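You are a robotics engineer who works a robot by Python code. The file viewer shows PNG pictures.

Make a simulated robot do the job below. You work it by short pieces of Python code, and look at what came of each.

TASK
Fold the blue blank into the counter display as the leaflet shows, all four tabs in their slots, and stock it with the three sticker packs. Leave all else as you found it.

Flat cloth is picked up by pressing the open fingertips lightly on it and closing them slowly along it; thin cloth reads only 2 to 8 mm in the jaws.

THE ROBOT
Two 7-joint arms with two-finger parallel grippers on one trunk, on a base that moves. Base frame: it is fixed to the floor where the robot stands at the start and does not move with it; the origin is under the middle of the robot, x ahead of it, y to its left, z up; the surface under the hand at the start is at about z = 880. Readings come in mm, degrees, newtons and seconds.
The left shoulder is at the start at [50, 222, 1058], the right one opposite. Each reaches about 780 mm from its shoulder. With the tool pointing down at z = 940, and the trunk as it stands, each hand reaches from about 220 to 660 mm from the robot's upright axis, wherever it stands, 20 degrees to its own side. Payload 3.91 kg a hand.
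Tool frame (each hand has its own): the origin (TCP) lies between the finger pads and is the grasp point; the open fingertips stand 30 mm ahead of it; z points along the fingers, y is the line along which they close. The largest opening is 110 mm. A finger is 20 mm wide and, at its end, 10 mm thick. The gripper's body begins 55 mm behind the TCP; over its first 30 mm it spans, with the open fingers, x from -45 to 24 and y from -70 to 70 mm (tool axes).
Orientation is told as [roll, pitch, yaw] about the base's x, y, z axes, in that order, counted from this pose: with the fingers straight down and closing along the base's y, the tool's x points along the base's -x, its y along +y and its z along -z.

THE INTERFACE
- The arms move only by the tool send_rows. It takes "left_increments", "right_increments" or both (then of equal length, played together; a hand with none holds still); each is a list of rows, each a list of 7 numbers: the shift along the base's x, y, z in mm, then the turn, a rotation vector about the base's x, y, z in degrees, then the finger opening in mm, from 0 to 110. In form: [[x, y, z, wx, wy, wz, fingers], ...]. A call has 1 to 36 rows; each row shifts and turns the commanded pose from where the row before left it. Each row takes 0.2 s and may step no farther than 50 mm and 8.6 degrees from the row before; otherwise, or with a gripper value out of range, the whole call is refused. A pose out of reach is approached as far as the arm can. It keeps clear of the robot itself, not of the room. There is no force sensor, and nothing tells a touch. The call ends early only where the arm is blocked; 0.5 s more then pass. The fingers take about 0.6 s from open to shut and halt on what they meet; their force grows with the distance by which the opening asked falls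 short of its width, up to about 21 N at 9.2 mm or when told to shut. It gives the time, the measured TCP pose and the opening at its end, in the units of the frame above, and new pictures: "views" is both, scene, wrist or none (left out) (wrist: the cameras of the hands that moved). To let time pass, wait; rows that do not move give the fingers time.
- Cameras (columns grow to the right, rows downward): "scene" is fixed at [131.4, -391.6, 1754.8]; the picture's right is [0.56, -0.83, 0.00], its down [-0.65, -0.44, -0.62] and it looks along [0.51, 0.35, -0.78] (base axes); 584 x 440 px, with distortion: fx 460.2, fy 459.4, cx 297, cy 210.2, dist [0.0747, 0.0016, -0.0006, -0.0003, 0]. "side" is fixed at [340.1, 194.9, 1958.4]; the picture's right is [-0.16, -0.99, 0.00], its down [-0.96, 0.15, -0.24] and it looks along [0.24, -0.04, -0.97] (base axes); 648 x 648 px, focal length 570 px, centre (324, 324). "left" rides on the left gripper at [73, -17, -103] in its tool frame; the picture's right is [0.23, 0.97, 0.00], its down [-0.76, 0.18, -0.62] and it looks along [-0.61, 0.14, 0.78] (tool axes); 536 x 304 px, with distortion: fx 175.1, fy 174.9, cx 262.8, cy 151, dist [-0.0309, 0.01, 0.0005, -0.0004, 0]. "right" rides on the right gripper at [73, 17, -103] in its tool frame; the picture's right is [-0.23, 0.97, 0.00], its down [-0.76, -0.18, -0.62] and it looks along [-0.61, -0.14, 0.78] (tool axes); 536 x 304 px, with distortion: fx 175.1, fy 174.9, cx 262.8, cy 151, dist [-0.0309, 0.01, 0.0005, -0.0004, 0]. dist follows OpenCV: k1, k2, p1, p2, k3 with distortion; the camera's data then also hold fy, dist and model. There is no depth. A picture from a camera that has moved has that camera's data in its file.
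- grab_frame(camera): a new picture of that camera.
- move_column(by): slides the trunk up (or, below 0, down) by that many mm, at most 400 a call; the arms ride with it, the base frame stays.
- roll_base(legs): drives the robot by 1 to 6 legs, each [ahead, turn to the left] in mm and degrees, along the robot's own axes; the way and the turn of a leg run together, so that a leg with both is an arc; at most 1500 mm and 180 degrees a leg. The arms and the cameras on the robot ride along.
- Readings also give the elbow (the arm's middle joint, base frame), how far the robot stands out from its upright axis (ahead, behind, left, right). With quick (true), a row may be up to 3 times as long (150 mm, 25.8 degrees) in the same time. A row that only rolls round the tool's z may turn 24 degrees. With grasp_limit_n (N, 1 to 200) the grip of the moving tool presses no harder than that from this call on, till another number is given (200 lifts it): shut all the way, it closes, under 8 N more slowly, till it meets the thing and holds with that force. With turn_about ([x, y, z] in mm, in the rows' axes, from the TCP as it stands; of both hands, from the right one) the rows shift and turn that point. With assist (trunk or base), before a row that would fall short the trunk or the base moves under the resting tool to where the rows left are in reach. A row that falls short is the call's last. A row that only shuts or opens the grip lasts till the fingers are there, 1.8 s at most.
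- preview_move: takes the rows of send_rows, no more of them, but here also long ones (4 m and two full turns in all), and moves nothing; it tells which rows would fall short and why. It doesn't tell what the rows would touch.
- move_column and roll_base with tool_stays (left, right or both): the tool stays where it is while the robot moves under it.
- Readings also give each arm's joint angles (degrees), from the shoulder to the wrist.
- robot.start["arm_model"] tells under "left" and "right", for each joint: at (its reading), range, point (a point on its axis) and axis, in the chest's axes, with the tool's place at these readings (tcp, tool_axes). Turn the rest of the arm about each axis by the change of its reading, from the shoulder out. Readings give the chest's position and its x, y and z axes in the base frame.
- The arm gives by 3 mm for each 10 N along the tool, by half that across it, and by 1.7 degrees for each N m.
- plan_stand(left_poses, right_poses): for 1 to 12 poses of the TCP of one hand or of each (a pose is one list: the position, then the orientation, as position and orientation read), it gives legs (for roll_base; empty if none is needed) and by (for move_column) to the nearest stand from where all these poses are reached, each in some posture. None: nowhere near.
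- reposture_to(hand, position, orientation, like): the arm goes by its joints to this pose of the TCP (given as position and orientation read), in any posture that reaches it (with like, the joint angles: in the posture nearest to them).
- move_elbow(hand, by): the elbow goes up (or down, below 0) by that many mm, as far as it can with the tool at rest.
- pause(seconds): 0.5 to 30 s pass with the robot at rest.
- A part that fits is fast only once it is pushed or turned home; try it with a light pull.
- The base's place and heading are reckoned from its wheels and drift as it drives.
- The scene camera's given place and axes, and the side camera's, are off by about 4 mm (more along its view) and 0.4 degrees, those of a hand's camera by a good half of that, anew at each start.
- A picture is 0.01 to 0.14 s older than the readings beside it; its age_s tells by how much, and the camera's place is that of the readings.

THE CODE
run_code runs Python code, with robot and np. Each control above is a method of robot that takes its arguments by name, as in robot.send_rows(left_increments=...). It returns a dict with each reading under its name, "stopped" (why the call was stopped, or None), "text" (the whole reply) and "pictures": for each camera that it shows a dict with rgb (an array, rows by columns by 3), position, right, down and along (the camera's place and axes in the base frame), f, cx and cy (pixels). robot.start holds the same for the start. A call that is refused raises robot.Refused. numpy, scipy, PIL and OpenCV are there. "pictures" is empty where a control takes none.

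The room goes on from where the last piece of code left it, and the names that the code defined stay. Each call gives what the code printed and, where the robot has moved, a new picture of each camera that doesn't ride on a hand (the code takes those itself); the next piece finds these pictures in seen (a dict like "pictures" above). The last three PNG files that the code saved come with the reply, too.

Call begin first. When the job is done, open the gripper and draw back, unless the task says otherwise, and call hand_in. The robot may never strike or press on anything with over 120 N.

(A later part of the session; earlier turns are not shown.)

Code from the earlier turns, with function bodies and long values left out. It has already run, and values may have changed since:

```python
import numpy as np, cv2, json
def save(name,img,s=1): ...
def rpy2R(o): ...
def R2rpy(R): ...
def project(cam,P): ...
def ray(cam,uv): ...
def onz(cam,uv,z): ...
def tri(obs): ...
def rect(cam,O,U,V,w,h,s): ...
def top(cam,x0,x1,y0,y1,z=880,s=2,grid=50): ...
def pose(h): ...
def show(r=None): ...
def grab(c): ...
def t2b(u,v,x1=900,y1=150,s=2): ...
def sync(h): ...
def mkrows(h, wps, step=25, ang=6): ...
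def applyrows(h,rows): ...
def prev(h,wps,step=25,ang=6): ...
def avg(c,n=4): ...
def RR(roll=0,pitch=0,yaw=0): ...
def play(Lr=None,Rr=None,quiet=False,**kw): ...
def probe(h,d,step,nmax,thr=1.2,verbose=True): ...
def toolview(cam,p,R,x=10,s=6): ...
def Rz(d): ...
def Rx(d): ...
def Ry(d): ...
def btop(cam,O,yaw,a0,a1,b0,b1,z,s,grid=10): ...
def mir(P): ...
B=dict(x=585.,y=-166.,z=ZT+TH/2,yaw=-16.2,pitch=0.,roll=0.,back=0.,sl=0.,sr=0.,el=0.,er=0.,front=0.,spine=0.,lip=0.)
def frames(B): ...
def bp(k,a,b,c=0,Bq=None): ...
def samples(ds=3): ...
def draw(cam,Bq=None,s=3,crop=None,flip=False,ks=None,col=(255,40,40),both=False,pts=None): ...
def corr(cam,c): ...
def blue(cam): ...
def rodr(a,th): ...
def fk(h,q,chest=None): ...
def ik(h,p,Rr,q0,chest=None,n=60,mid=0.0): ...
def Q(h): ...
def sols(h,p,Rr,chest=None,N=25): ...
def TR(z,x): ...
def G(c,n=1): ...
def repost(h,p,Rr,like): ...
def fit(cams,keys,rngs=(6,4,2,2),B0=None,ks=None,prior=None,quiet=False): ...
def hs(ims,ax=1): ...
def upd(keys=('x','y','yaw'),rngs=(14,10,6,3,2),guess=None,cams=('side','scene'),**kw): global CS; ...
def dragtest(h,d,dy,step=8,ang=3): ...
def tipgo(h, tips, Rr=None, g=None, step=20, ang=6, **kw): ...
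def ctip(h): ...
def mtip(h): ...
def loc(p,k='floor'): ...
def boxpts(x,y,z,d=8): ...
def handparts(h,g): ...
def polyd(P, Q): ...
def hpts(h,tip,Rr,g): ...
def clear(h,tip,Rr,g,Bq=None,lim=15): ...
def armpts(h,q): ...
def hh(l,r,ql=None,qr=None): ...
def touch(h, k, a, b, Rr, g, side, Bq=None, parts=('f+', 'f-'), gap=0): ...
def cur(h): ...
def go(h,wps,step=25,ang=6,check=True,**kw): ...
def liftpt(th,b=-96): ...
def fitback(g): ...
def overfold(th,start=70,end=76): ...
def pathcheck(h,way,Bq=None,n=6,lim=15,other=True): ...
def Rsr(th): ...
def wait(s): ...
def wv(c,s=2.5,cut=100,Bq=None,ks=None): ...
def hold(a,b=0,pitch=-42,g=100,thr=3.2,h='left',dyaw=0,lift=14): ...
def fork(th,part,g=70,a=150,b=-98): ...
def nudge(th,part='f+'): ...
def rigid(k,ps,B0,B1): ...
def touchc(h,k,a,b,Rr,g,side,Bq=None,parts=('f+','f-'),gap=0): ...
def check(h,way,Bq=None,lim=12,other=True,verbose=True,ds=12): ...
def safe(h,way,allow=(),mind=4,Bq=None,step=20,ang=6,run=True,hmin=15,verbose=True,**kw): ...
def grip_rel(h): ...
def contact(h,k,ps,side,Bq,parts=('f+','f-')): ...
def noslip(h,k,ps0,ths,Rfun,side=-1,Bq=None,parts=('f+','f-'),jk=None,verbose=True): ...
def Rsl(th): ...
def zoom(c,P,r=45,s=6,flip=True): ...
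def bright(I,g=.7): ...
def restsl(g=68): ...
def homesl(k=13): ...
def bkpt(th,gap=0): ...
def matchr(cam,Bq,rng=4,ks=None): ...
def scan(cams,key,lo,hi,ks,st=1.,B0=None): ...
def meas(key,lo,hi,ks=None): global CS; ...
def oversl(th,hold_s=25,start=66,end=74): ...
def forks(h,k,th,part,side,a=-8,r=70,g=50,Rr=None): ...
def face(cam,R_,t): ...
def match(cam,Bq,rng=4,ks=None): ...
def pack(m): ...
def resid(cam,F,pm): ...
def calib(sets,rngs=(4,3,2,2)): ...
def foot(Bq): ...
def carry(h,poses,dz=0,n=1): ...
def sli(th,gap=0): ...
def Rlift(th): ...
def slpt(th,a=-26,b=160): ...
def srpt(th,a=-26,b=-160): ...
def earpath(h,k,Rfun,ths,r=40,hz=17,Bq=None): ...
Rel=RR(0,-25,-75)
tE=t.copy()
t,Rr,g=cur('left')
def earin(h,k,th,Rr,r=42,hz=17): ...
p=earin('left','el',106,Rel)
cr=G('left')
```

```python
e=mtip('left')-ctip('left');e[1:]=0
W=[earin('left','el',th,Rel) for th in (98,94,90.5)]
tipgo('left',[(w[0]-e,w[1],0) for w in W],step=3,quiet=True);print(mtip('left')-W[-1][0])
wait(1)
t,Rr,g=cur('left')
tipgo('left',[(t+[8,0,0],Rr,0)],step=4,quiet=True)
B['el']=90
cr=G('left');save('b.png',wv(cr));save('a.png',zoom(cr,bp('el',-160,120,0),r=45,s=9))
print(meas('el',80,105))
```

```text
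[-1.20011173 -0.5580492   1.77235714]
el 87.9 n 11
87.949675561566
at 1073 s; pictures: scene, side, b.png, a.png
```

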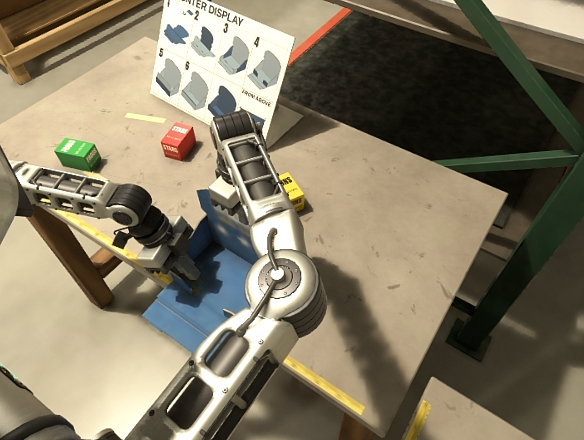

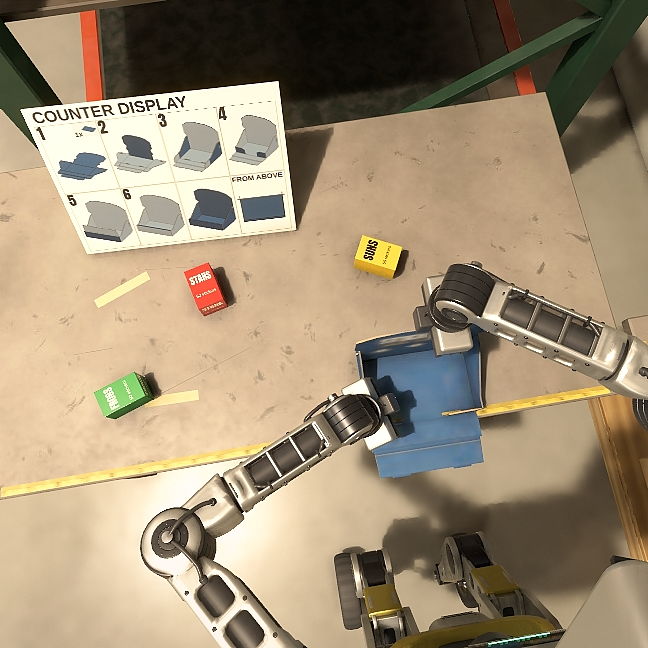

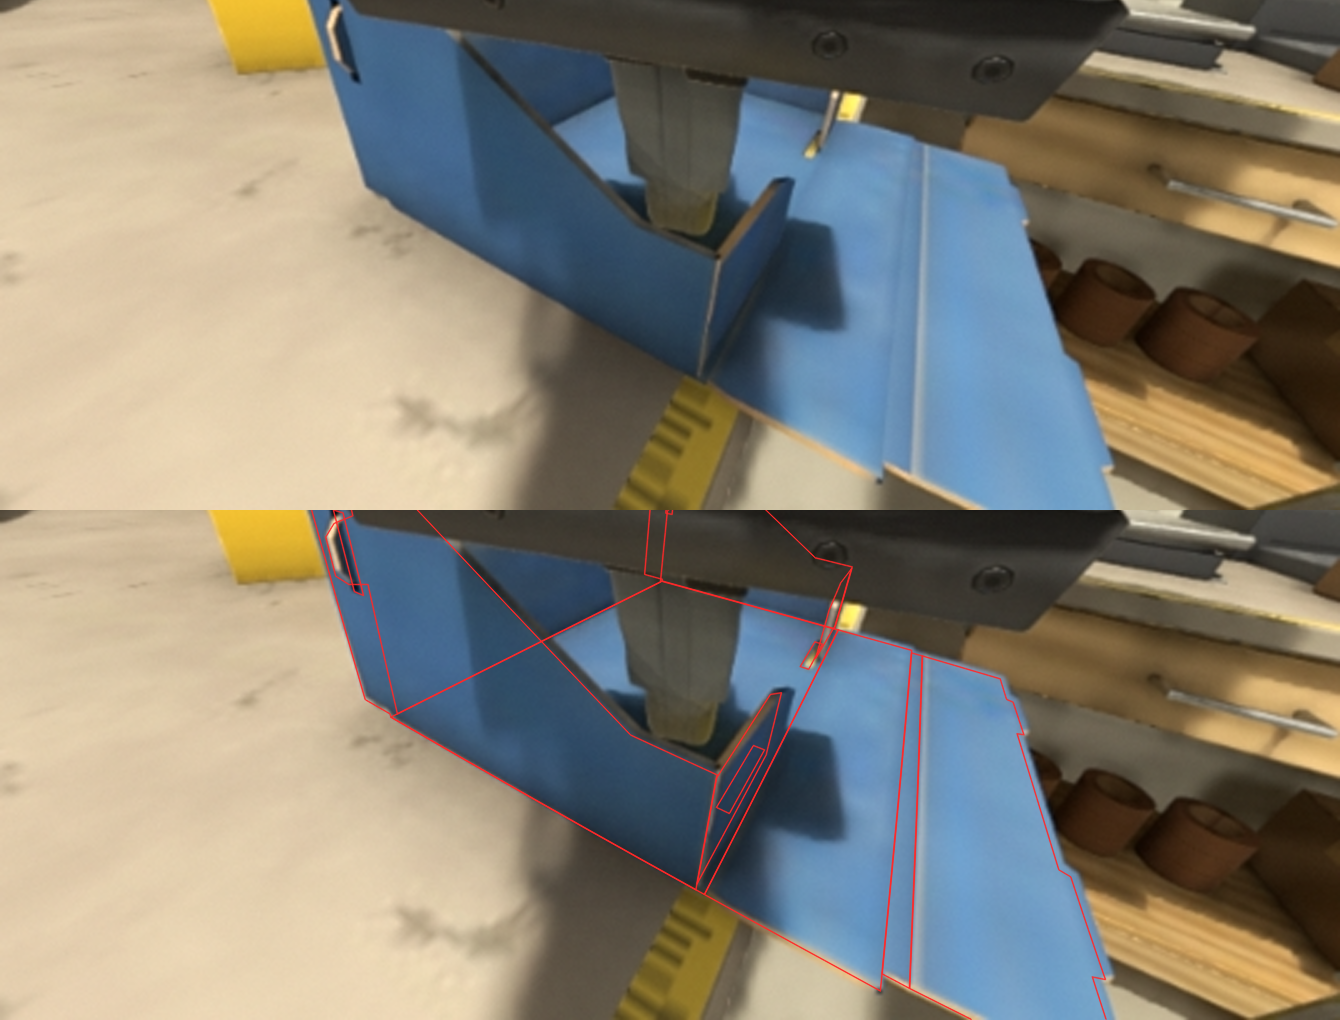

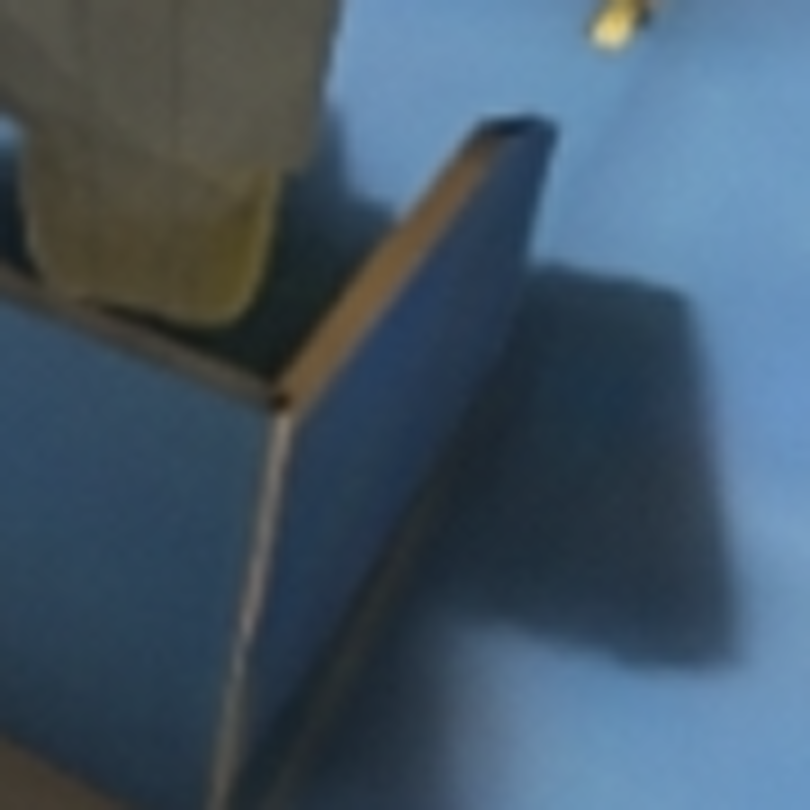

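```python
t,Rr,g=cur('left')
safe('left',[(t+[2,12,50],Rr,0),(np.array([400,190,975.]),Rr,0)],quiet=True)
upd(('x','y','yaw'),rngs=(4,3,2),ks=['floor','front','lip','spine'])
print(meas('sl',80,98),meas('el',80,110));print(B)
def fst(phi,Bq=None):
    # model state for absolute lip angle phi
    Bq=dict(Bq or B)
    if phi<=103:
        e=min(1,phi/45);Bq.update(spine=8*e,lip=5*e,front=phi-13*e)
    else:
        T=phi-90;s=min(8+(T-13)*.68,95);Bq.update(front=90,spine=s,lip=T-s)
    return Bq
def nos(h,k,ps0,states,Rs,side=-1,extra=0,parts=('f+','f-'),verbose=True,q=None):
    out=[];ps=ps0;Ba=states[0];q=Q(h) if q is None else q
    for Bb,Rn in zip(states,Rs):
        c,_=contact(h,k,ps,side,Ba,parts);Ra,ta=frames(Ba)[k];Rb,tb=frames(Bb)[k];lc=Ra.T@(c-ta);c2=tb+Rb@(lc+[-extra,0,0])
        tip=c2+Rn@ps[1].T@(ps[0]-c);ps=(tip,Rn,ps[2])
        _,gap=contact(h,k,ps,side,Bb,parts);ps=(tip-Rb[:,2]*side*gap,Rn,ps[2]);out.append(ps);Ba=Bb
        q,e,m=ik(h,ps[0]-Rn[:,2]*30,Rn,q,mid=.1,n=60)
        if verbose:print(round(Bb['front']+Bb['spine']+Bb['lip']),np.round(ps[0]),'on',np.round(lc[:2]),clear(h,*ps,Bb,lim=12),'ik',round(e,1),round(m),np.round(q).astype(int).tolist())
    return out
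for pit,yaw in ((-50,-90),(-40,-90)):
    Rb_=RR(0,pit,yaw+B['yaw']);p0=(touch('left','lip',-196,78,Rb_,0,-1),Rb_,0)
    ph=list(range(0,196,15));print(pit,yaw)
    nos('left','lip',p0,[fst(p) for p in ph],[Rb_]*len(ph))
```

```text
left 0 [431.  72. 949.] {} ik 0.0 mg 34 hh 76 [72, 44, -82, 110, 81, -65, -11]
  left 1 [400. 190. 975.] {} ik 0.0 mg 26 hh 86 [70, 67, -76, 118, 92, -67, -27]
{'x': 526.1, 'y': -1.8, 'yaw': -0.7} [(157, 0.29), (75, 0.11)]
sl 89.0 n 37
el 90.5 n 27
89.00826718465869 90.4810409717202
{'x': 526.052496234699, 'y': -1.8272948745010769, 'z': 881.55, 'yaw': -0.7121154218041774, 'pitch': 0, 'roll': 0, 'back': 90.82159119889477, 'sl': 89.00826718465869, 'sr': 88.26898146632146, 'el': 90.4810409717202, 'er': 90.63410565110638, 'front': 0, 'spine': 0.0, 'lip': 0.0}
-50 -90
0 [331.  79. 851.] on [-190.   98.] {'f+:front': 8.0, 'f+:spine': 2.0, 'f+:lip': 0.1, 'f-:lip': 0.4, 'body:table': 6.2} ik 0.0 33 [43, 58, -80, 111, 102, -36, -64]
15 [331.  79. 861.] on [-190.   98.] {'f+:front': 8.2, 'f+:spine': 2.3, 'f+:lip': 0.1, 'f-:lip': 3.8} ik 0.0 32 [41, 58, -77, 112, 100, -38, -62]
30 [334.  79. 871.] on [-182.   98.] {'f+:front': 7.6, 'f+:spine': 2.3, 'f+:lip': 0.1, 'f-:lip': 6.0} ik 0.0 31 [40, 58, -73, 113, 99, -40, -60]
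45 [339.  79. 880.] on [-182.   98.] {'f+:front': 6.5, 'f+:spine': 2.1, 'f+:lip': 0.1, 'f-:lip': 8.9} ik 0.0 30 [39, 58, -70, 114, 99, -42, -59]
60 [347.  78. 890.] on [-182.   98.] {'f+:front': 5.0, 'f+:spine': 1.5, 'f+:lip': 0.1, 'f-:lip': 11.5} ik 0.0 31 [39, 57, -67, 113, 99, -45, -58]
75 [359.  78. 898.] on [-182.   98.] {'f+:front': 3.0, 'f+:spine': 0.9, 'f+:lip': 0.1} ik 0.0 32 [39, 56, -65, 112, 99, -48, -57]
90 [371.  78. 903.] on [-182.   98.] {'f+:front': 0.8, 'f+:spine': 0.2, 'f+:lip': 0.2} ik 0.0 34 [39, 54, -62, 110, 99, -50, -58]
105 [383.  78. 904.] on [-181.   96.] {'f+:sl': 2.7, 'f+:el': 1.9, 'f+:front': 0.0, 'f+:spine': 0.0, 'f+:lip': 0.4} ik 0.0 37 [39, 52, -60, 107, 99, -53, -58]
120 [384.  78. 904.] on [-180.   95.] {'f+:sl': 1.7, 'f+:el': 1.0, 'f+:front': 0.0, 'f+:spine': 0.0, 'f+:lip': 0.4} ik 0.0 37 [38, 52, -58, 107, 99, -54, -58]
135 [385.  78. 904.] on [-180.   95.] {'f+:sl': 0.6, 'f+:el': 0.6, 'f+:front': 0.9, 'f+:spine': 0.0, 'f+:lip': 0.4, 'f-:front': 11.1, 'f-:spine': 11.3} ik 0.0 37 [37, 51, -57, 107, 98, -55, -58]
150 [386.  78. 904.] on [-180.   95.] {'f+:sl': 0.0, 'f+:el': 0.2, 'f+:front': 0.1, 'f+:spine': 0.0, 'f+:lip': 0.4, 'f-:front': 10.1, 'f-:spine': 10.3} ik 0.0 37 [36, 51, -55, 107, 97, -56, -58]
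165 [387.  78. 903.] on [-180.   95.] {'f+:sl': 0.0, 'f+:el': 0.4, 'f+:front': 0.0, 'f+:spine': 0.0, 'f+:lip': 0.4, 'f-:el': 11.6, 'f-:front': 9.1, 'f-:spine': 9.4} ik 0.0 38 [35, 50, -54, 106, 97, -56, -58]
180 [388.  78. 906.] on [-180.   95.] {'f+:sl': 0.9, 'f+:el': 0.7, 'f+:front': 0.0, 'f+:spine': 0.0, 'f+:lip': 0.4, 'f-:sl': 11.7, 'f-:el': 10.7, 'f-:front': 8.2, 'f-:spine': 8.7} ik 0.0 38 [35, 50, -53, 106, 97, -57, -58]
195 [397.  78. 936.] on [-180.   97.] {'f+:el': 6.6, 'f+:front': 2.9, 'f+:spine': 0.7, 'f+:lip': 0.1, 'f-:el': 6.8, 'f-:front': 2.9, 'f-:spine': 1.8, 'f-:lip': 5.7} ik 0.0 37 [38, 49, -51, 107, 97, -61, -54]
-40 -90
0 [331.  79. 841.] on [-190.   98.] {'f+:front': 8.0, 'f+:spine': 2.0, 'f+:lip': 0.1, 'f-:lip': 0.4, 'body:sl': 7.3, 'body:el': 8.5, 'body:table': 10.2} ik 0.0 30 [49, 55, -85, 114, 84, -41, -44]
15 [331.  79. 851.] on [-190.   98.] {'f+:front': 8.2, 'f+:spine': 2.3, 'f+:lip': 0.1, 'f-:lip': 3.2} ik 0.0 29 [47, 55, -81, 115, 83, -43, -43]
30 [334.  79. 861.] on [-182.   98.] {'f+:front': 7.6, 'f+:spine': 2.3, 'f+:lip': 0.1, 'f-:lip': 5.3} ik 0.0 28 [47, 56, -78, 116, 84, -46, -42]
45 [339.  79. 870.] on [-182.   98.] {'f+:front': 6.5, 'f+:spine': 2.4, 'f+:lip': 0.2, 'f-:lip': 8.0} ik 0.0 28 [46, 55, -76, 116, 84, -48, -42]
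60 [347.  78. 881.] on [-182.   98.] {'f+:front': 4.9, 'f+:spine': 1.8, 'f+:lip': 0.1, 'f-:lip': 10.7} ik 0.0 28 [47, 55, -74, 116, 86, -50, -42]
75 [359.  78. 889.] on [-182.   98.] {'f+:front': 2.9, 'f+:spine': 1.1, 'f+:lip': 0.2} ik 0.0 30 [47, 54, -72, 114, 87, -52, -43]
90 [371.  78. 894.] on [-182.   98.] {'f+:front': 0.7, 'f+:spine': 0.2, 'f+:lip': 0.1, 'f+:table': 6.3, 'f-:table': 11.4} ik 0.0 32 [48, 52, -70, 112, 88, -54, -44]
105 [383.  78. 895.] on [-182.   98.] {'f+:floor': 6.9, 'f+:sl': 2.0, 'f+:el': 1.0, 'f+:front': 0.0, 'f+:spine': 0.0, 'f+:lip': 0.2, 'f+:table': 7.6, 'f-:table': 7.6} ik 0.0 35 [48, 51, -69, 109, 89, -56, -46]
120 [385.  78. 895.] on [-182.   98.] {'f+:floor': 5.9, 'f+:sl': 0.3, 'f+:el': 0.0, 'f+:front': 0.8, 'f+:spine': 0.0, 'f+:lip': 0.1, 'f+:table': 7.4, 'f-:front': 10.8, 'f-:spine': 11.0, 'f-:table': 7.4} ik 0.0 35 [47, 51, -68, 109, 89, -56, -46]
135 [385.  78. 896.] on [-182.   98.] {'f+:floor': 6.9, 'f+:sl': 0.3, 'f+:el': 0.0, 'f+:front': 0.8, 'f+:spine': 0.0, 'f+:lip': 0.2, 'f+:table': 8.4, 'f-:front': 10.8, 'f-:spine': 11.0, 'f-:table': 8.4} ik 0.0 35 [47, 50, -67, 109, 89, -57, -46]
150 [386.  78. 895.] on [-180.   95.] {'f+:floor': 6.3, 'f+:sl': 0.0, 'f+:el': 0.0, 'f+:front': 0.0, 'f+:spine': 0.0, 'f+:lip': 0.2, 'f+:table': 8.0, 'f-:front': 9.7, 'f-:spine': 10.0, 'f-:table': 8.0} ik 0.0 35 [46, 50, -66, 109, 89, -57, -46]
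165 [387.  78. 895.] on [-180.   95.] {'f+:floor': 5.6, 'f+:sl': 0.0, 'f+:el': 0.7, 'f+:front': 0.0, 'f+:spine': 0.1, 'f+:lip': 0.2, 'f+:table': 7.4, 'f-:floor': 11.2, 'f-:el': 11.2, 'f-:front': 8.7, 'f-:spine': 9.1, 'f-:table': 7.4} ik 0.0 36 [46, 50, -66, 108, 89, -57, -46]
180 [388.  78. 905.] on [-180.   95.] {'f+:sl': 1.2, 'f+:el': 0.3, 'f+:front': 0.0, 'f+:spine': 0.0, 'f+:lip': 0.2, 'f-:sl': 11.3, 'f-:el': 10.3, 'f-:front': 7.8, 'f-:spine': 8.3} ik 0.0 35 [46, 50, -65, 109, 89, -59, -45]
195 [397.  78. 935.] on [-180.   96.] {'f+:el': 6.6, 'f+:front': 2.9, 'f+:spine': 0.6, 'f+:lip': 0.1, 'f-:el': 6.8, 'f-:front': 2.9, 'f-:spine': 1.7, 'f-:lip': 5.6} ik 0.0 34 [50, 50, -63, 110, 91, -62, -43]
at 1075 s; pictures: scene, side
```

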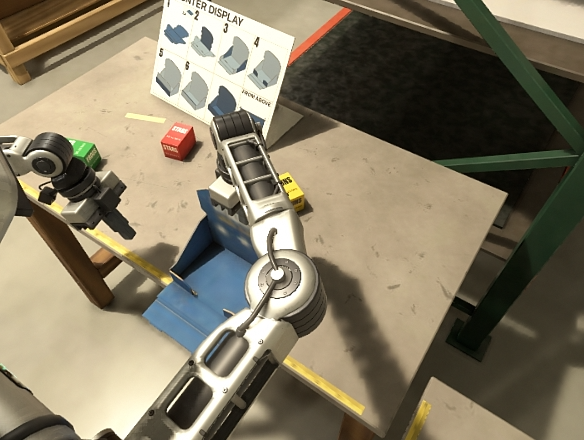

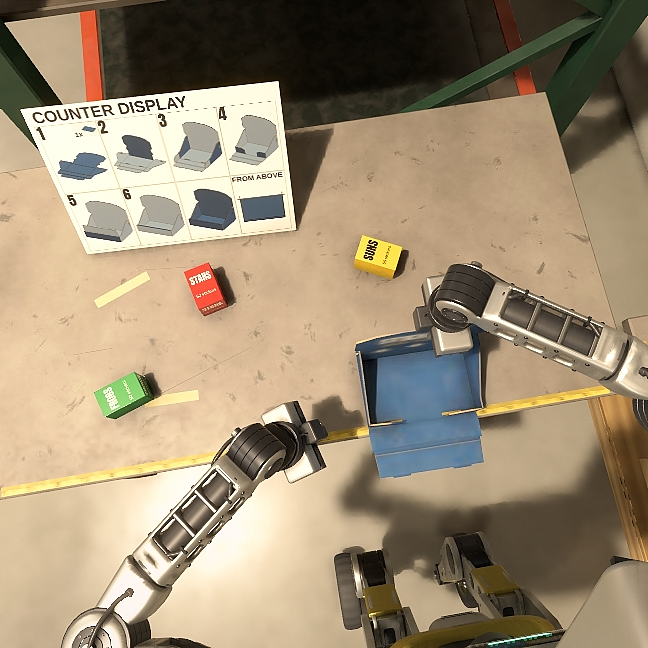

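```python
def gpath(h,Rf,ph,rf,bf,verbose=True,oth=None,qo=None):
    out=[];q=Q(h);prev=None
    for p in ph:
        Bq=fst(p);Rr=Rf(p);ps=(touch(h,'lip',-180-rf(p),bf(p),Rr,0,-1,Bq),Rr,0);out.append(ps)
        c,_=contact(h,'lip',ps,-1,Bq);Rk,tk=frames(Bq)['lip'];lc=Rk.T@(c-tk);sl=0
        if prev is not None:
            cp=prev[0][0]+prev[0][1]@Rr.T@(c-ps[0]);sl=-(lc-prev[1].T@(cp-prev[2]))[0]
        prev=(ps,Rk,tk)
        q,e,m=ik(h,ps[0]-Rr[:,2]*30,Rr,q,mid=.1,n=60)
        if verbose:print(p,np.round(ps[0]),'r,b',round(-180-lc[0]),round(lc[1]),'slip',round(sl,1),{k:v for k,v in clear(h,*ps,Bq,lim=10).items() if 'lip' not in k or k[0]!='f'},'ik',round(e,1),round(m),'hh',hh(ps,oth,q,qo) if oth else '')
    return out
Rb_=RR(0,-50,-82+B['yaw'])
for yaw,pit,g,a,b in ((0,-15,60,-62,-45),(25,-25,0,-58,-55),(45,-30,0,-60,-50),(60,-35,0,-65,-50),(0,-25,70,-55,-40)):
    RA=RR(0,pit,B['yaw']+yaw);pa=(touch('right','floor',a,b,RA,g,1),RA,g)
    qa,e,m=ik('right',pa[0]-RA[:,2]*30,RA,np.array([70,45,-85,110,70,-65,0.]),mid=.1,n=80)
    print(yaw,pit,g,np.round(pa[0]),[clear('right',*pa,fst(p),lim=15) for p in (140,190)],round(e,1),round(m),np.round(qa))
ph=list(range(0,196,15))
RA=RR(0,-30,B['yaw']+45);pa=(touch('right','floor',-60,-50,RA,0,1),RA,0);qa,e,m=ik('right',pa[0]-RA[:,2]*30,RA,np.array([70,45,-85,110,70,-65,0.]),mid=.1,n=80)
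LP=gpath('left',lambda p:Rb_,ph,lambda p:np.interp(p,[0,45,90,120,180,195],[30,22,20,24,31,32]),lambda p:76,oth=pa,qo=qa)
```

```text
0 -15 60 [463. -46. 885.] [{'f+:floor': 0.1, 'f+:lip': 3.7, 'f+:table': 1.9, 'f-:floor': 0.1, 'f-:sr': 12.9, 'f-:lip': 3.7, 'f-:table': 1.9, 'body:sr': 14.2, 'body:lip': 6.2}, {'f+:floor': 0.1, 'f+:lip': 2.7, 'f+:table': 1.9, 'f-:floor': 0.1, 'f-:sr': 12.9, 'f-:lip': 2.7, 'f-:table': 1.9, 'body:sr': 14.2}] 0.0 33 [ 70.  23. -89.  97.  56. -82.  77.]
25 -25 0 [467. -56. 887.] [{'f+:floor': 0.1, 'f+:lip': 0.0, 'f+:table': 1.9, 'f-:floor': 0.1, 'f-:lip': 0.0, 'f-:table': 1.9, 'body:sr': 11.2, 'body:lip': 1.1}, {'f+:floor': 0.1, 'f+:lip': 0.0, 'f+:table': 1.9, 'f-:floor': 0.1, 'f-:lip': 0.0, 'f-:table': 1.9, 'body:sr': 11.2}] 0.0 37 [ 63.  33. -84. 107.  46. -72.  53.]
45 -30 0 [465. -51. 888.] [{'f+:floor': 0.1, 'f+:lip': 0.0, 'f+:table': 1.9, 'f-:floor': 0.1, 'f-:sr': 13.0, 'f-:lip': 0.0, 'f-:table': 1.9, 'body:back': 10.5, 'body:sr': 4.7, 'body:lip': 0.7}, {'f+:floor': 0.1, 'f+:lip': 0.0, 'f+:table': 1.9, 'f-:floor': 0.1, 'f-:sr': 13.0, 'f-:lip': 0.8, 'f-:table': 1.9, 'body:back': 10.5, 'body:sr': 4.7}] 0.0 36 [ 61.  38. -82. 108.  51. -60.  29.]
60 -35 0 [460. -51. 888.] [{'f+:floor': 0.1, 'f+:sr': 12.6, 'f+:lip': 0.0, 'f+:table': 1.9, 'f-:floor': 0.1, 'f-:sr': 3.3, 'f-:lip': 3.4, 'f-:table': 1.9, 'body:back': 7.9, 'body:sr': 1.5, 'body:spine': 13.6, 'body:lip': 0.2}, {'f+:floor': 0.1, 'f+:sr': 12.6, 'f+:lip': 0.0, 'f+:table': 1.9, 'f-:floor': 0.1, 'f-:sr': 3.3, 'f-:lip': 2.0, 'f-:table': 1.9, 'body:back': 7.9, 'body:sr': 1.5}] 0.0 38 [ 59.  42. -81. 106.  62. -50.   5.]
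0 -25 70 [471. -41. 887.] [{'f+:floor': 0.1, 'f+:lip': 0.1, 'f+:table': 1.9, 'f-:floor': 0.1, 'f-:sr': 12.9, 'f-:lip': 0.1, 'f-:table': 1.9, 'body:lip': 3.3}, {'f+:floor': 0.1, 'f+:lip': 2.3, 'f+:table': 1.9, 'f-:floor': 0.1, 'f-:sr': 12.9, 'f-:lip': 2.3, 'f-:table': 1.9}] 0.0 31 [ 66.  23. -88. 102.  42. -84.  82.]
0 [317.  77. 851.] r,b 29 96 slip 0 {'body:table': 7.8} ik 0.0 26 hh 136
15 [313.  77. 867.] r,b 24 98 slip 5.4 {} ik 0.0 23 hh 133
30 [313.  77. 885.] r,b 31 96 slip 5.1 {} ik 0.0 20 hh 131
45 [318.  77. 903.] r,b 33 94 slip 4.8 {} ik 0.0 19 hh 128
60 [332.  77. 925.] r,b 39 94 slip 6.0 {} ik 0.0 19 hh 113
75 [351.  76. 941.] r,b 40 88 slip 3.6 {} ik 0.0 21 hh 97
90 [375.  76. 950.] r,b 26 72 slip 2.3 {} ik 0.0 25 hh 84
105 [392.  76. 956.] r,b 17 84 slip 4.6 {} ik 0.0 28 hh 78
120 [400.  76. 958.] r,b 22 84 slip 4.9 {} ik 0.0 30 hh 76
135 [409.  76. 958.] r,b 27 84 slip 4.8 {} ik 0.0 32 hh 75
150 [419.  76. 955.] r,b 31 84 slip 4.8 {} ik 0.0 34 hh 75
165 [427.  75. 947.] r,b 36 84 slip 4.5 {} ik 0.0 37 hh 77
180 [433.  75. 937.] r,b 30 82 slip 3.7 {'f+:sl': 7.5} ik 0.0 39 hh 82
195 [437.  75. 930.] r,b 24 81 slip 3.4 {'f+:sl': 1.8, 'f-:sl': 6.3} ik 0.0 41 hh 86
at 1075 s; pictures: none, as the robot has not moved
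```

```python
for yaw,pit,g,a,b in ((0,-5,50,-56,-45),(0,-8,50,-52,-45),(0,0,50,-60,-45),(0,-4,50,-60,-45),(10,-6,40,-54,-50)):
    RA=RR(0,pit,B['yaw']+yaw);pa=(touch('right','floor',a,b,RA,g,1),RA,g)
    qa,e,m=ik('right',pa[0]-RA[:,2]*30,RA,np.array([70,45,-85,110,70,-65,0.]),mid=.1,n=80)
    w={}
    for p in range(100,200,10):
        for k,v in clear('right',*pa,fst(p),lim=25).items():w[k]=min(v,w.get(k,99))
    print(yaw,pit,g,a,np.round(pa[0]),w,round(e,1),round(m),np.round(qa),min(hh(ps,pa,Q('left'),qa) for ps in LP[6::3]))
```

```text
0 -5 50 -56 [469. -46. 884.] {'f+:floor': 0.1, 'f+:table': 1.9, 'f-:floor': 0.1, 'f-:sr': 17.9, 'f-:table': 1.9, 'body:back': 16.3, 'body:sr': 1.0, 'wrist:back': 24.4, 'body:lip': 9.8, 'f+:lip': 14.2, 'f-:lip': 11.4} 0.0 33 [ 73.  20. -90.  87.  70. -82.  69.] 50
0 -8 50 -52 [473. -46. 884.] {'f+:floor': 0.1, 'f+:table': 1.9, 'f-:floor': 0.1, 'f-:sr': 17.9, 'f-:table': 1.9, 'body:back': 16.9, 'body:sr': 1.0, 'cam:lip': 22.6, 'body:lip': 8.8, 'f+:lip': 15.7, 'f-:lip': 12.9} 0.0 33 [ 72.  20. -89.  89.  66. -82.  71.] 49
0 0 50 -60 [465. -46. 883.] {'f+:floor': 0.1, 'f+:table': 1.9, 'f-:floor': 0.1, 'f-:sr': 17.9, 'f-:table': 1.9, 'body:back': 11.8, 'body:sr': 1.2, 'wrist:back': 14.1, 'body:lip': 13.3, 'f-:lip': 11.5, 'f+:lip': 14.3} 0.0 32 [ 74.  18. -90.  82.  76. -83.  66.] 51
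0 -4 50 -60 [465. -46. 883.] {'f+:floor': 0.1, 'f+:table': 1.9, 'f-:floor': 0.1, 'f-:sr': 17.9, 'f-:table': 1.9, 'body:back': 18.7, 'body:sr': 1.1, 'body:lip': 8.5, 'f-:lip': 8.2, 'f+:lip': 11.0} 0.0 33 [ 73.  20. -90.  87.  71. -82.  69.] 49
10 -6 40 -54 [471. -51. 884.] {'f+:floor': 0.1, 'f+:table': 1.9, 'f-:floor': 0.1, 'f-:sr': 16.2, 'f-:table': 1.9, 'body:back': 6.0, 'body:sr': 0.0, 'body:lip': 4.8, 'wrist:back': 18.2, 'cam:lip': 24.4, 'f+:lip': 9.8, 'f-:lip': 16.4} 0.0 34 [ 73.  21. -89.  88.  69. -81.  59.] 58
at 1075 s; pictures: none, as the robot has not moved
```

```python
RA=RR(0,-4,B['yaw']);pa=(touch('right','floor',-55,-25,RA,30,1),RA,30)
qa,e,m=ik('right',pa[0]-RA[:,2]*30,RA,np.array([70,45,-85,110,70,-65,0.]),mid=.1,n=80)
print(clear('right',*pa,fst(150),lim=25))
LP=gpath('left',lambda p:Rb_,list(range(0,196,15)),lambda p:np.interp(p,[0,45,90,120,180,195],[30,19,17,19,28,30]),lambda p:78,oth=pa,qo=qa)
t,Rr,g=cur('right')
tipgo('right',[(t+[0,0,1],Rr,12),(t+[0,0,1],Rr,30)],quiet=True);wait(.5)
safe('right',[(t+[0,0,60],Rr,30),(np.array([470,-30,1108.]),RR(0,-2,45),30),(np.array([455,-27,1090.]),RA,30),(pa[0]+[-8,0,60],RA,30),(pa[0]+[0,0,8],RA,30)],allow=('back',),run=False)
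```

```text
{'f+:floor': 0.1, 'f+:lip': 20.9, 'f+:table': 1.9, 'f-:floor': 0.1, 'f-:lip': 18.4, 'f-:table': 1.9, 'body:back': 13.7, 'body:sr': 8.7, 'body:lip': 14.5, 'wrist:back': 20.6}
0 [317.  79. 851.] r,b 37 97 slip 0 {'body:table': 7.8} ik 0.0 26 hh 103
15 [315.  79. 869.] r,b 22 96 slip 3.7 {} ik 0.0 23 hh 101
30 [316.  79. 885.] r,b 26 96 slip 4.0 {} ik 0.0 21 hh 100
45 [322.  79. 902.] r,b 30 96 slip 3.8 {} ik 0.0 20 hh 96
60 [333.  79. 922.] r,b 36 96 slip 6.0 {} ik 0.0 19 hh 91
75 [351.  78. 938.] r,b 41 96 slip 4.8 {} ik 0.0 21 hh 78
90 [375.  78. 947.] r,b 23 74 slip 2.3 {'f+:spine': 9.6} ik 0.0 25 hh 64
105 [391.  78. 952.] r,b 13 86 slip 3.6 {} ik 0.0 28 hh 49
120 [397.  78. 954.] r,b 17 86 slip 3.9 {} ik 0.0 30 hh 44
135 [406.  78. 955.] r,b 22 86 slip 5.3 {} ik 0.0 31 hh 38
150 [415.  78. 953.] r,b 27 86 slip 5.3 {} ik 0.0 34 hh 33
165 [424.  77. 947.] r,b 32 86 slip 5.0 {} ik 0.0 36 hh 32
180 [430.  77. 937.] r,b 27 84 slip 4.2 {'f+:sl': 7.4} ik 0.0 39 hh 35
195 [435.  77. 931.] r,b 22 83 slip 4.4 {'f+:sl': 1.5, 'f-:sl': 6.1} ik 0.0 40 hh 39
  right 0 [ 523.  -17. 1108.] {} ik 0.0 mg 21 hh 183 [106, 6, -97, 60, 107, -94, -37]
  right 1 [ 470.  -30. 1108.] {} ik 0.0 mg 22 hh 183 [111, 16, -99, 82, 109, -88, 19]
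  right 2 [ 455.  -27. 1090.] {} ik 0.0 mg 28 hh 173 [110, 17, -100, 89, 106, -85, 71]
  right 3 [463. -26. 943.] {} ik 0.0 mg 30 hh 144 [90, 17, -100, 89, 86, -78, 73]
  right 4 [471. -26. 891.] {'f+:floor': 8.1, 'f+:table': 9.9, 'f-:floor': 8.1, 'f-:table': 9.9, 'body:sr': 9.8} ik 0.0 mg 37 hh 142 [81, 15, -99, 83, 79, -76, 71]
at 1077 s; pictures: scene, side
```

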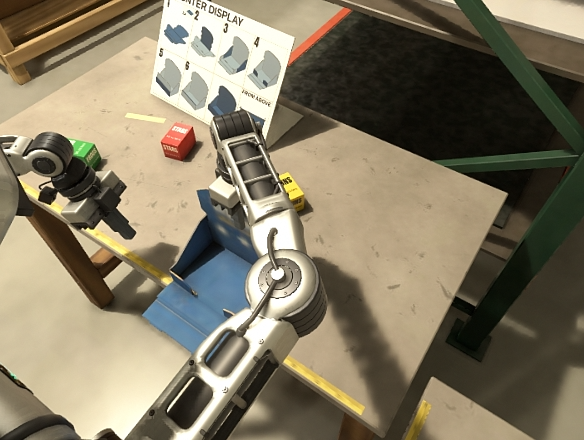

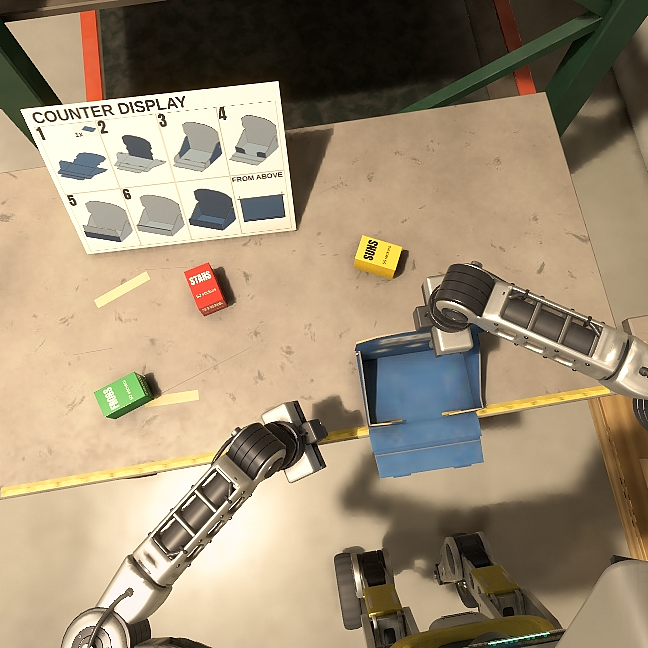

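```python
safe('right',[(t+[0,0,60],Rr,30),(np.array([470,-30,1108.]),RR(0,-2,45),30),(np.array([455,-27,1090.]),RA,30),(pa[0]+[-8,0,60],RA,30),(pa[0]+[-1,0,8],RA,30)],verbose=False,quiet=True)
tipgo('right',[(pa[0]+[-1,0,2.5],RA,30)],quiet=True)
probe('right',[0,0,-1],1.5,8,thr=3.2,verbose=False);print(np.round(loc(mtip('right')),1),mtip('right')-ctip('right'))
upd(('x','y','yaw'),rngs=(4,3,2),ks=['floor','front','lip','spine'])
ph=list(range(0,196,15));rf=lambda p:np.interp(p,[0,45,90,120,180,195],[30,20,18,20,28,30])
LP=gpath('left',lambda p:Rb_,ph,rf,lambda p:77,verbose=False)
p0=LP[0][0]
safe('left',[(np.array([335,175,935.]),Rb_,0),(p0+[-3,45,18],Rb_,0),(p0+[-3,0,-6],Rb_,0)],run=False)
```

```text
[-55.  -23.7   1.6] [0.99485879 1.27278961 3.27195248]
{'x': 526.0, 'y': -1.9, 'yaw': -0.8} [(153, 0.25), (119, 0.16)]
  left 0 [335. 175. 935.] {} ik 0.0 mg 22 hh 142 [49, 81, -76, 121, 120, -40, -70]
  left 1 [314. 123. 869.] {} ik 0.0 mg 22 hh 138 [38, 70, -77, 120, 101, -30, -60]
  left 2 [314.  78. 845.] {'f+:lip': 4.6, 'f-:lip': 4.3, 'body:table': 7.7} ik 0.0 mg 24 hh 104 [36, 61, -78, 118, 86, -29, -47]
at 1086 s; pictures: scene, side
```

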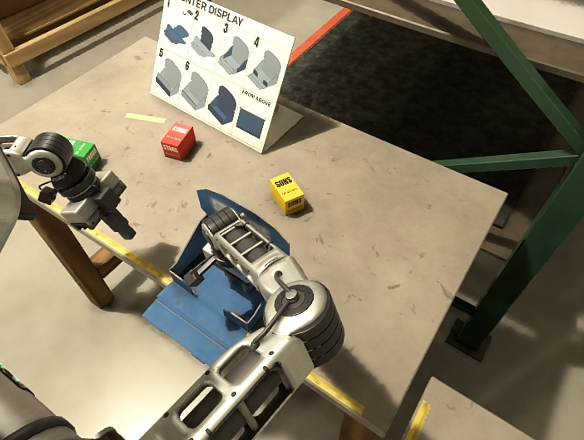

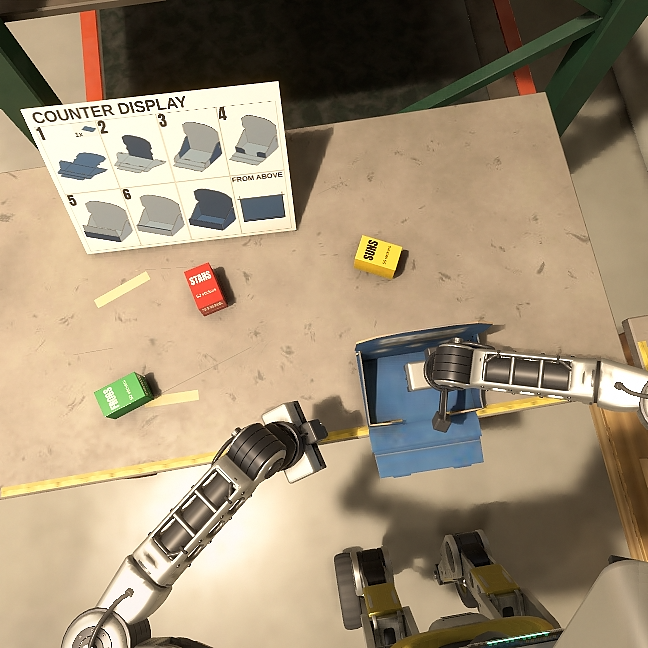

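```python
safe('left',[(np.array([335,175,935.]),Rb_,0),(p0+[-3,45,18],Rb_,0),(p0+[-4,0,-6],Rb_,0)],verbose=False,quiet=True,step=15)
show()
save('a.png',wv(G('left')));save('b.png',wv(G('right'),cut=60))
```

```text
t 1089.4 stopped None
  left [308.1, 100.2, 865.9] [-0.5, -50.1, -82.5] 0.0 J [49.1, 61.8, -93.1, 118.7, 89.3, -22.4, -46.3] elb [169.8, 475.5, 1115.2]
  right [468.7, -24.8, 913.1] [0.1, -3.9, -0.6] 30.2 J [91.8, 11.7, -114.7, 82.6, 91.3, -64.9, 71.8] elb [345.7, -266.0, 1218.6]
at 1089 s; pictures: scene, side, a.png, b.png
```

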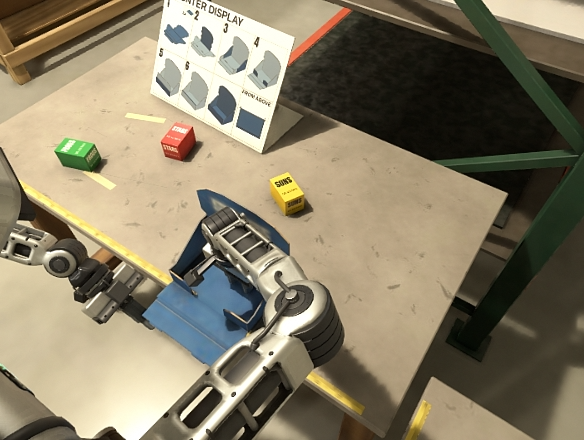

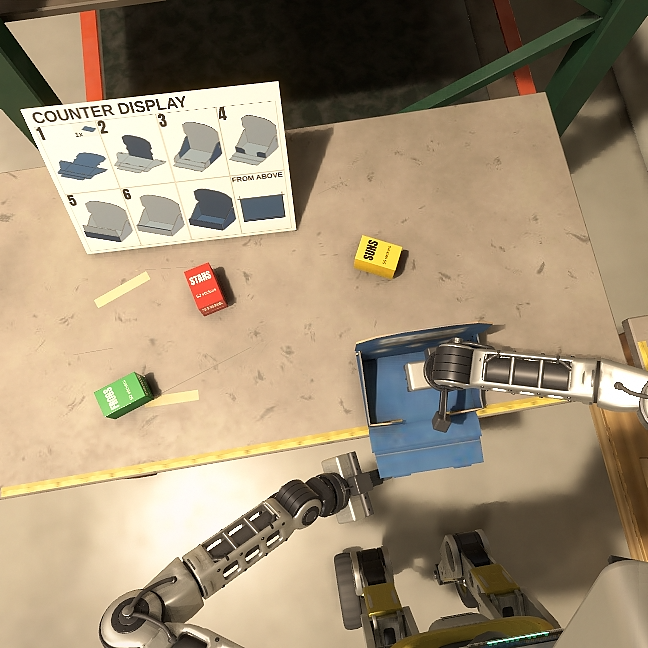

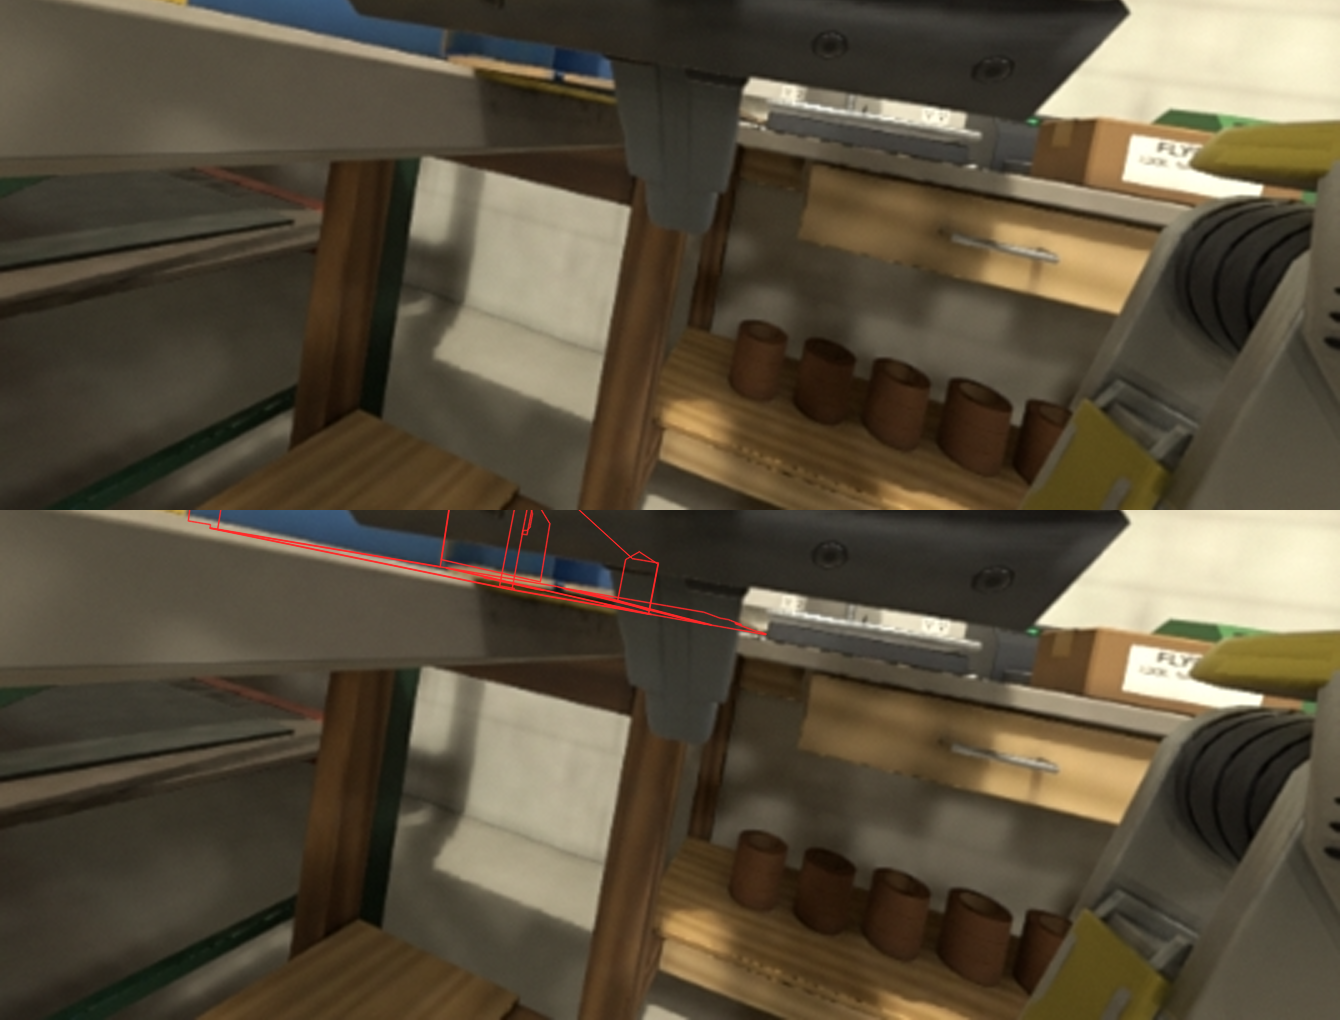

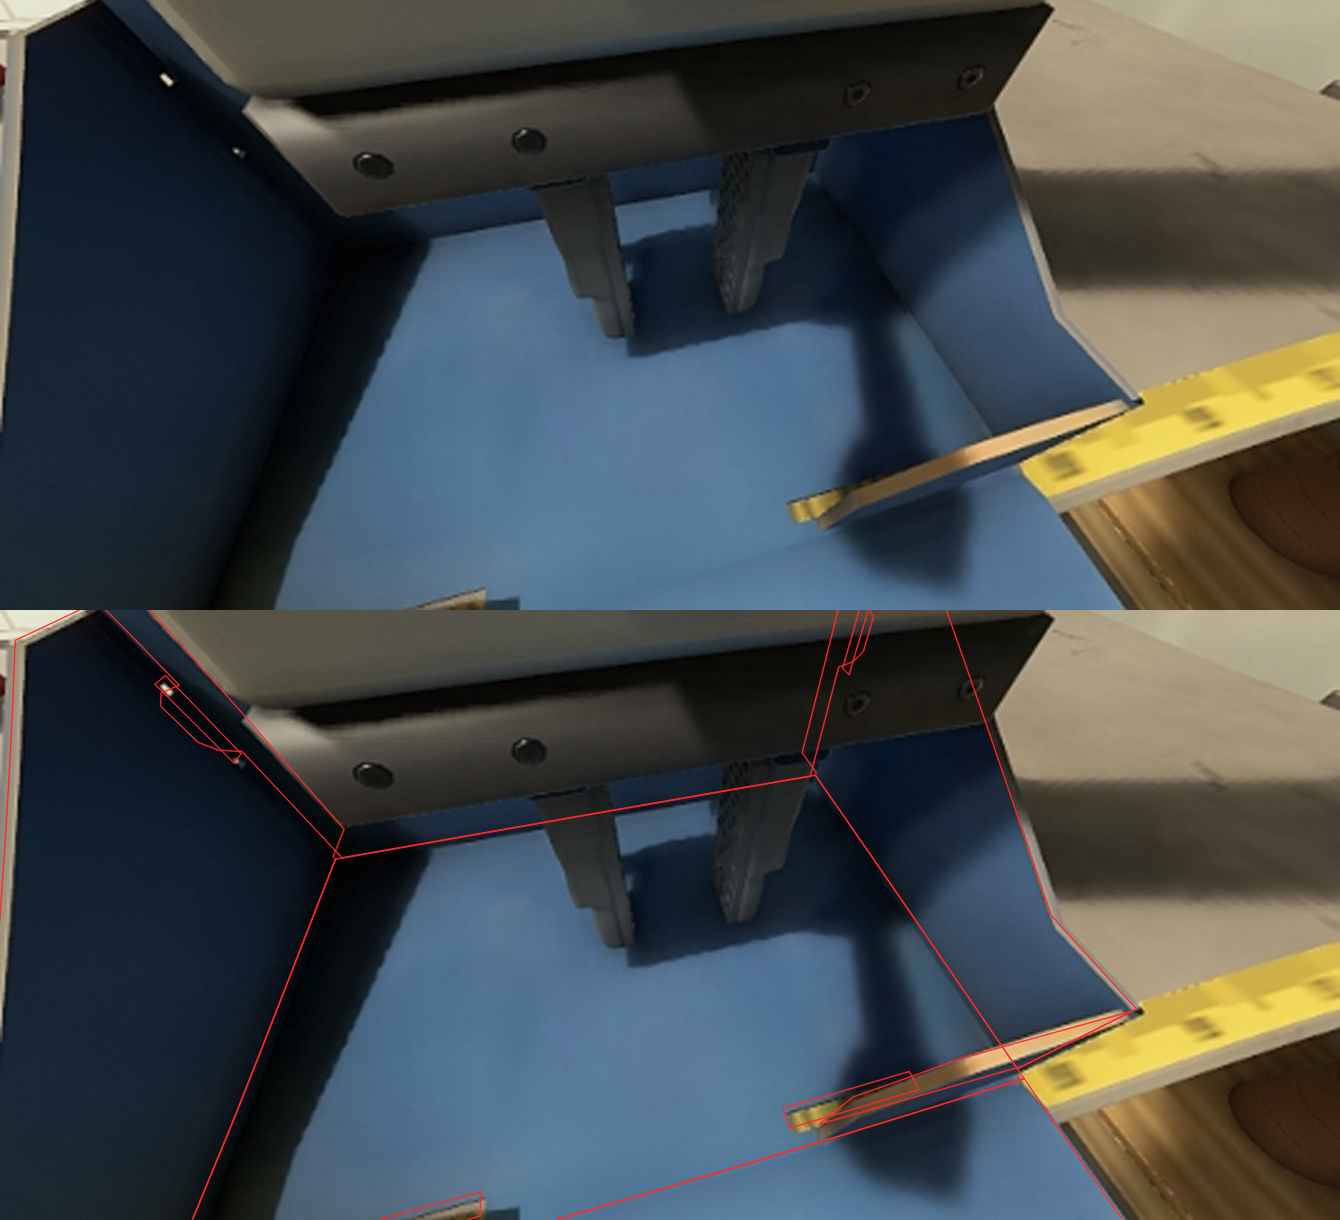

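```python
tipgo('left',LP[:5],step=7,quiet=True)
print(mtip('left')-ctip('left'),mtip('right')-ctip('right'))
Bq=fst(60)
save('a.png',wv(G('left'),Bq=Bq));save('b.png',hs([draw(G('side'),Bq,s=3,crop='auto',both=True),draw(G('scene'),Bq,s=3,crop='auto',both=True)],0))
```

```text
[-2.44727136  0.08062771  3.67751919] [1.39349241 1.46095588 3.27195248]
at 1093 s; pictures: scene, side, a.png, b.png
```

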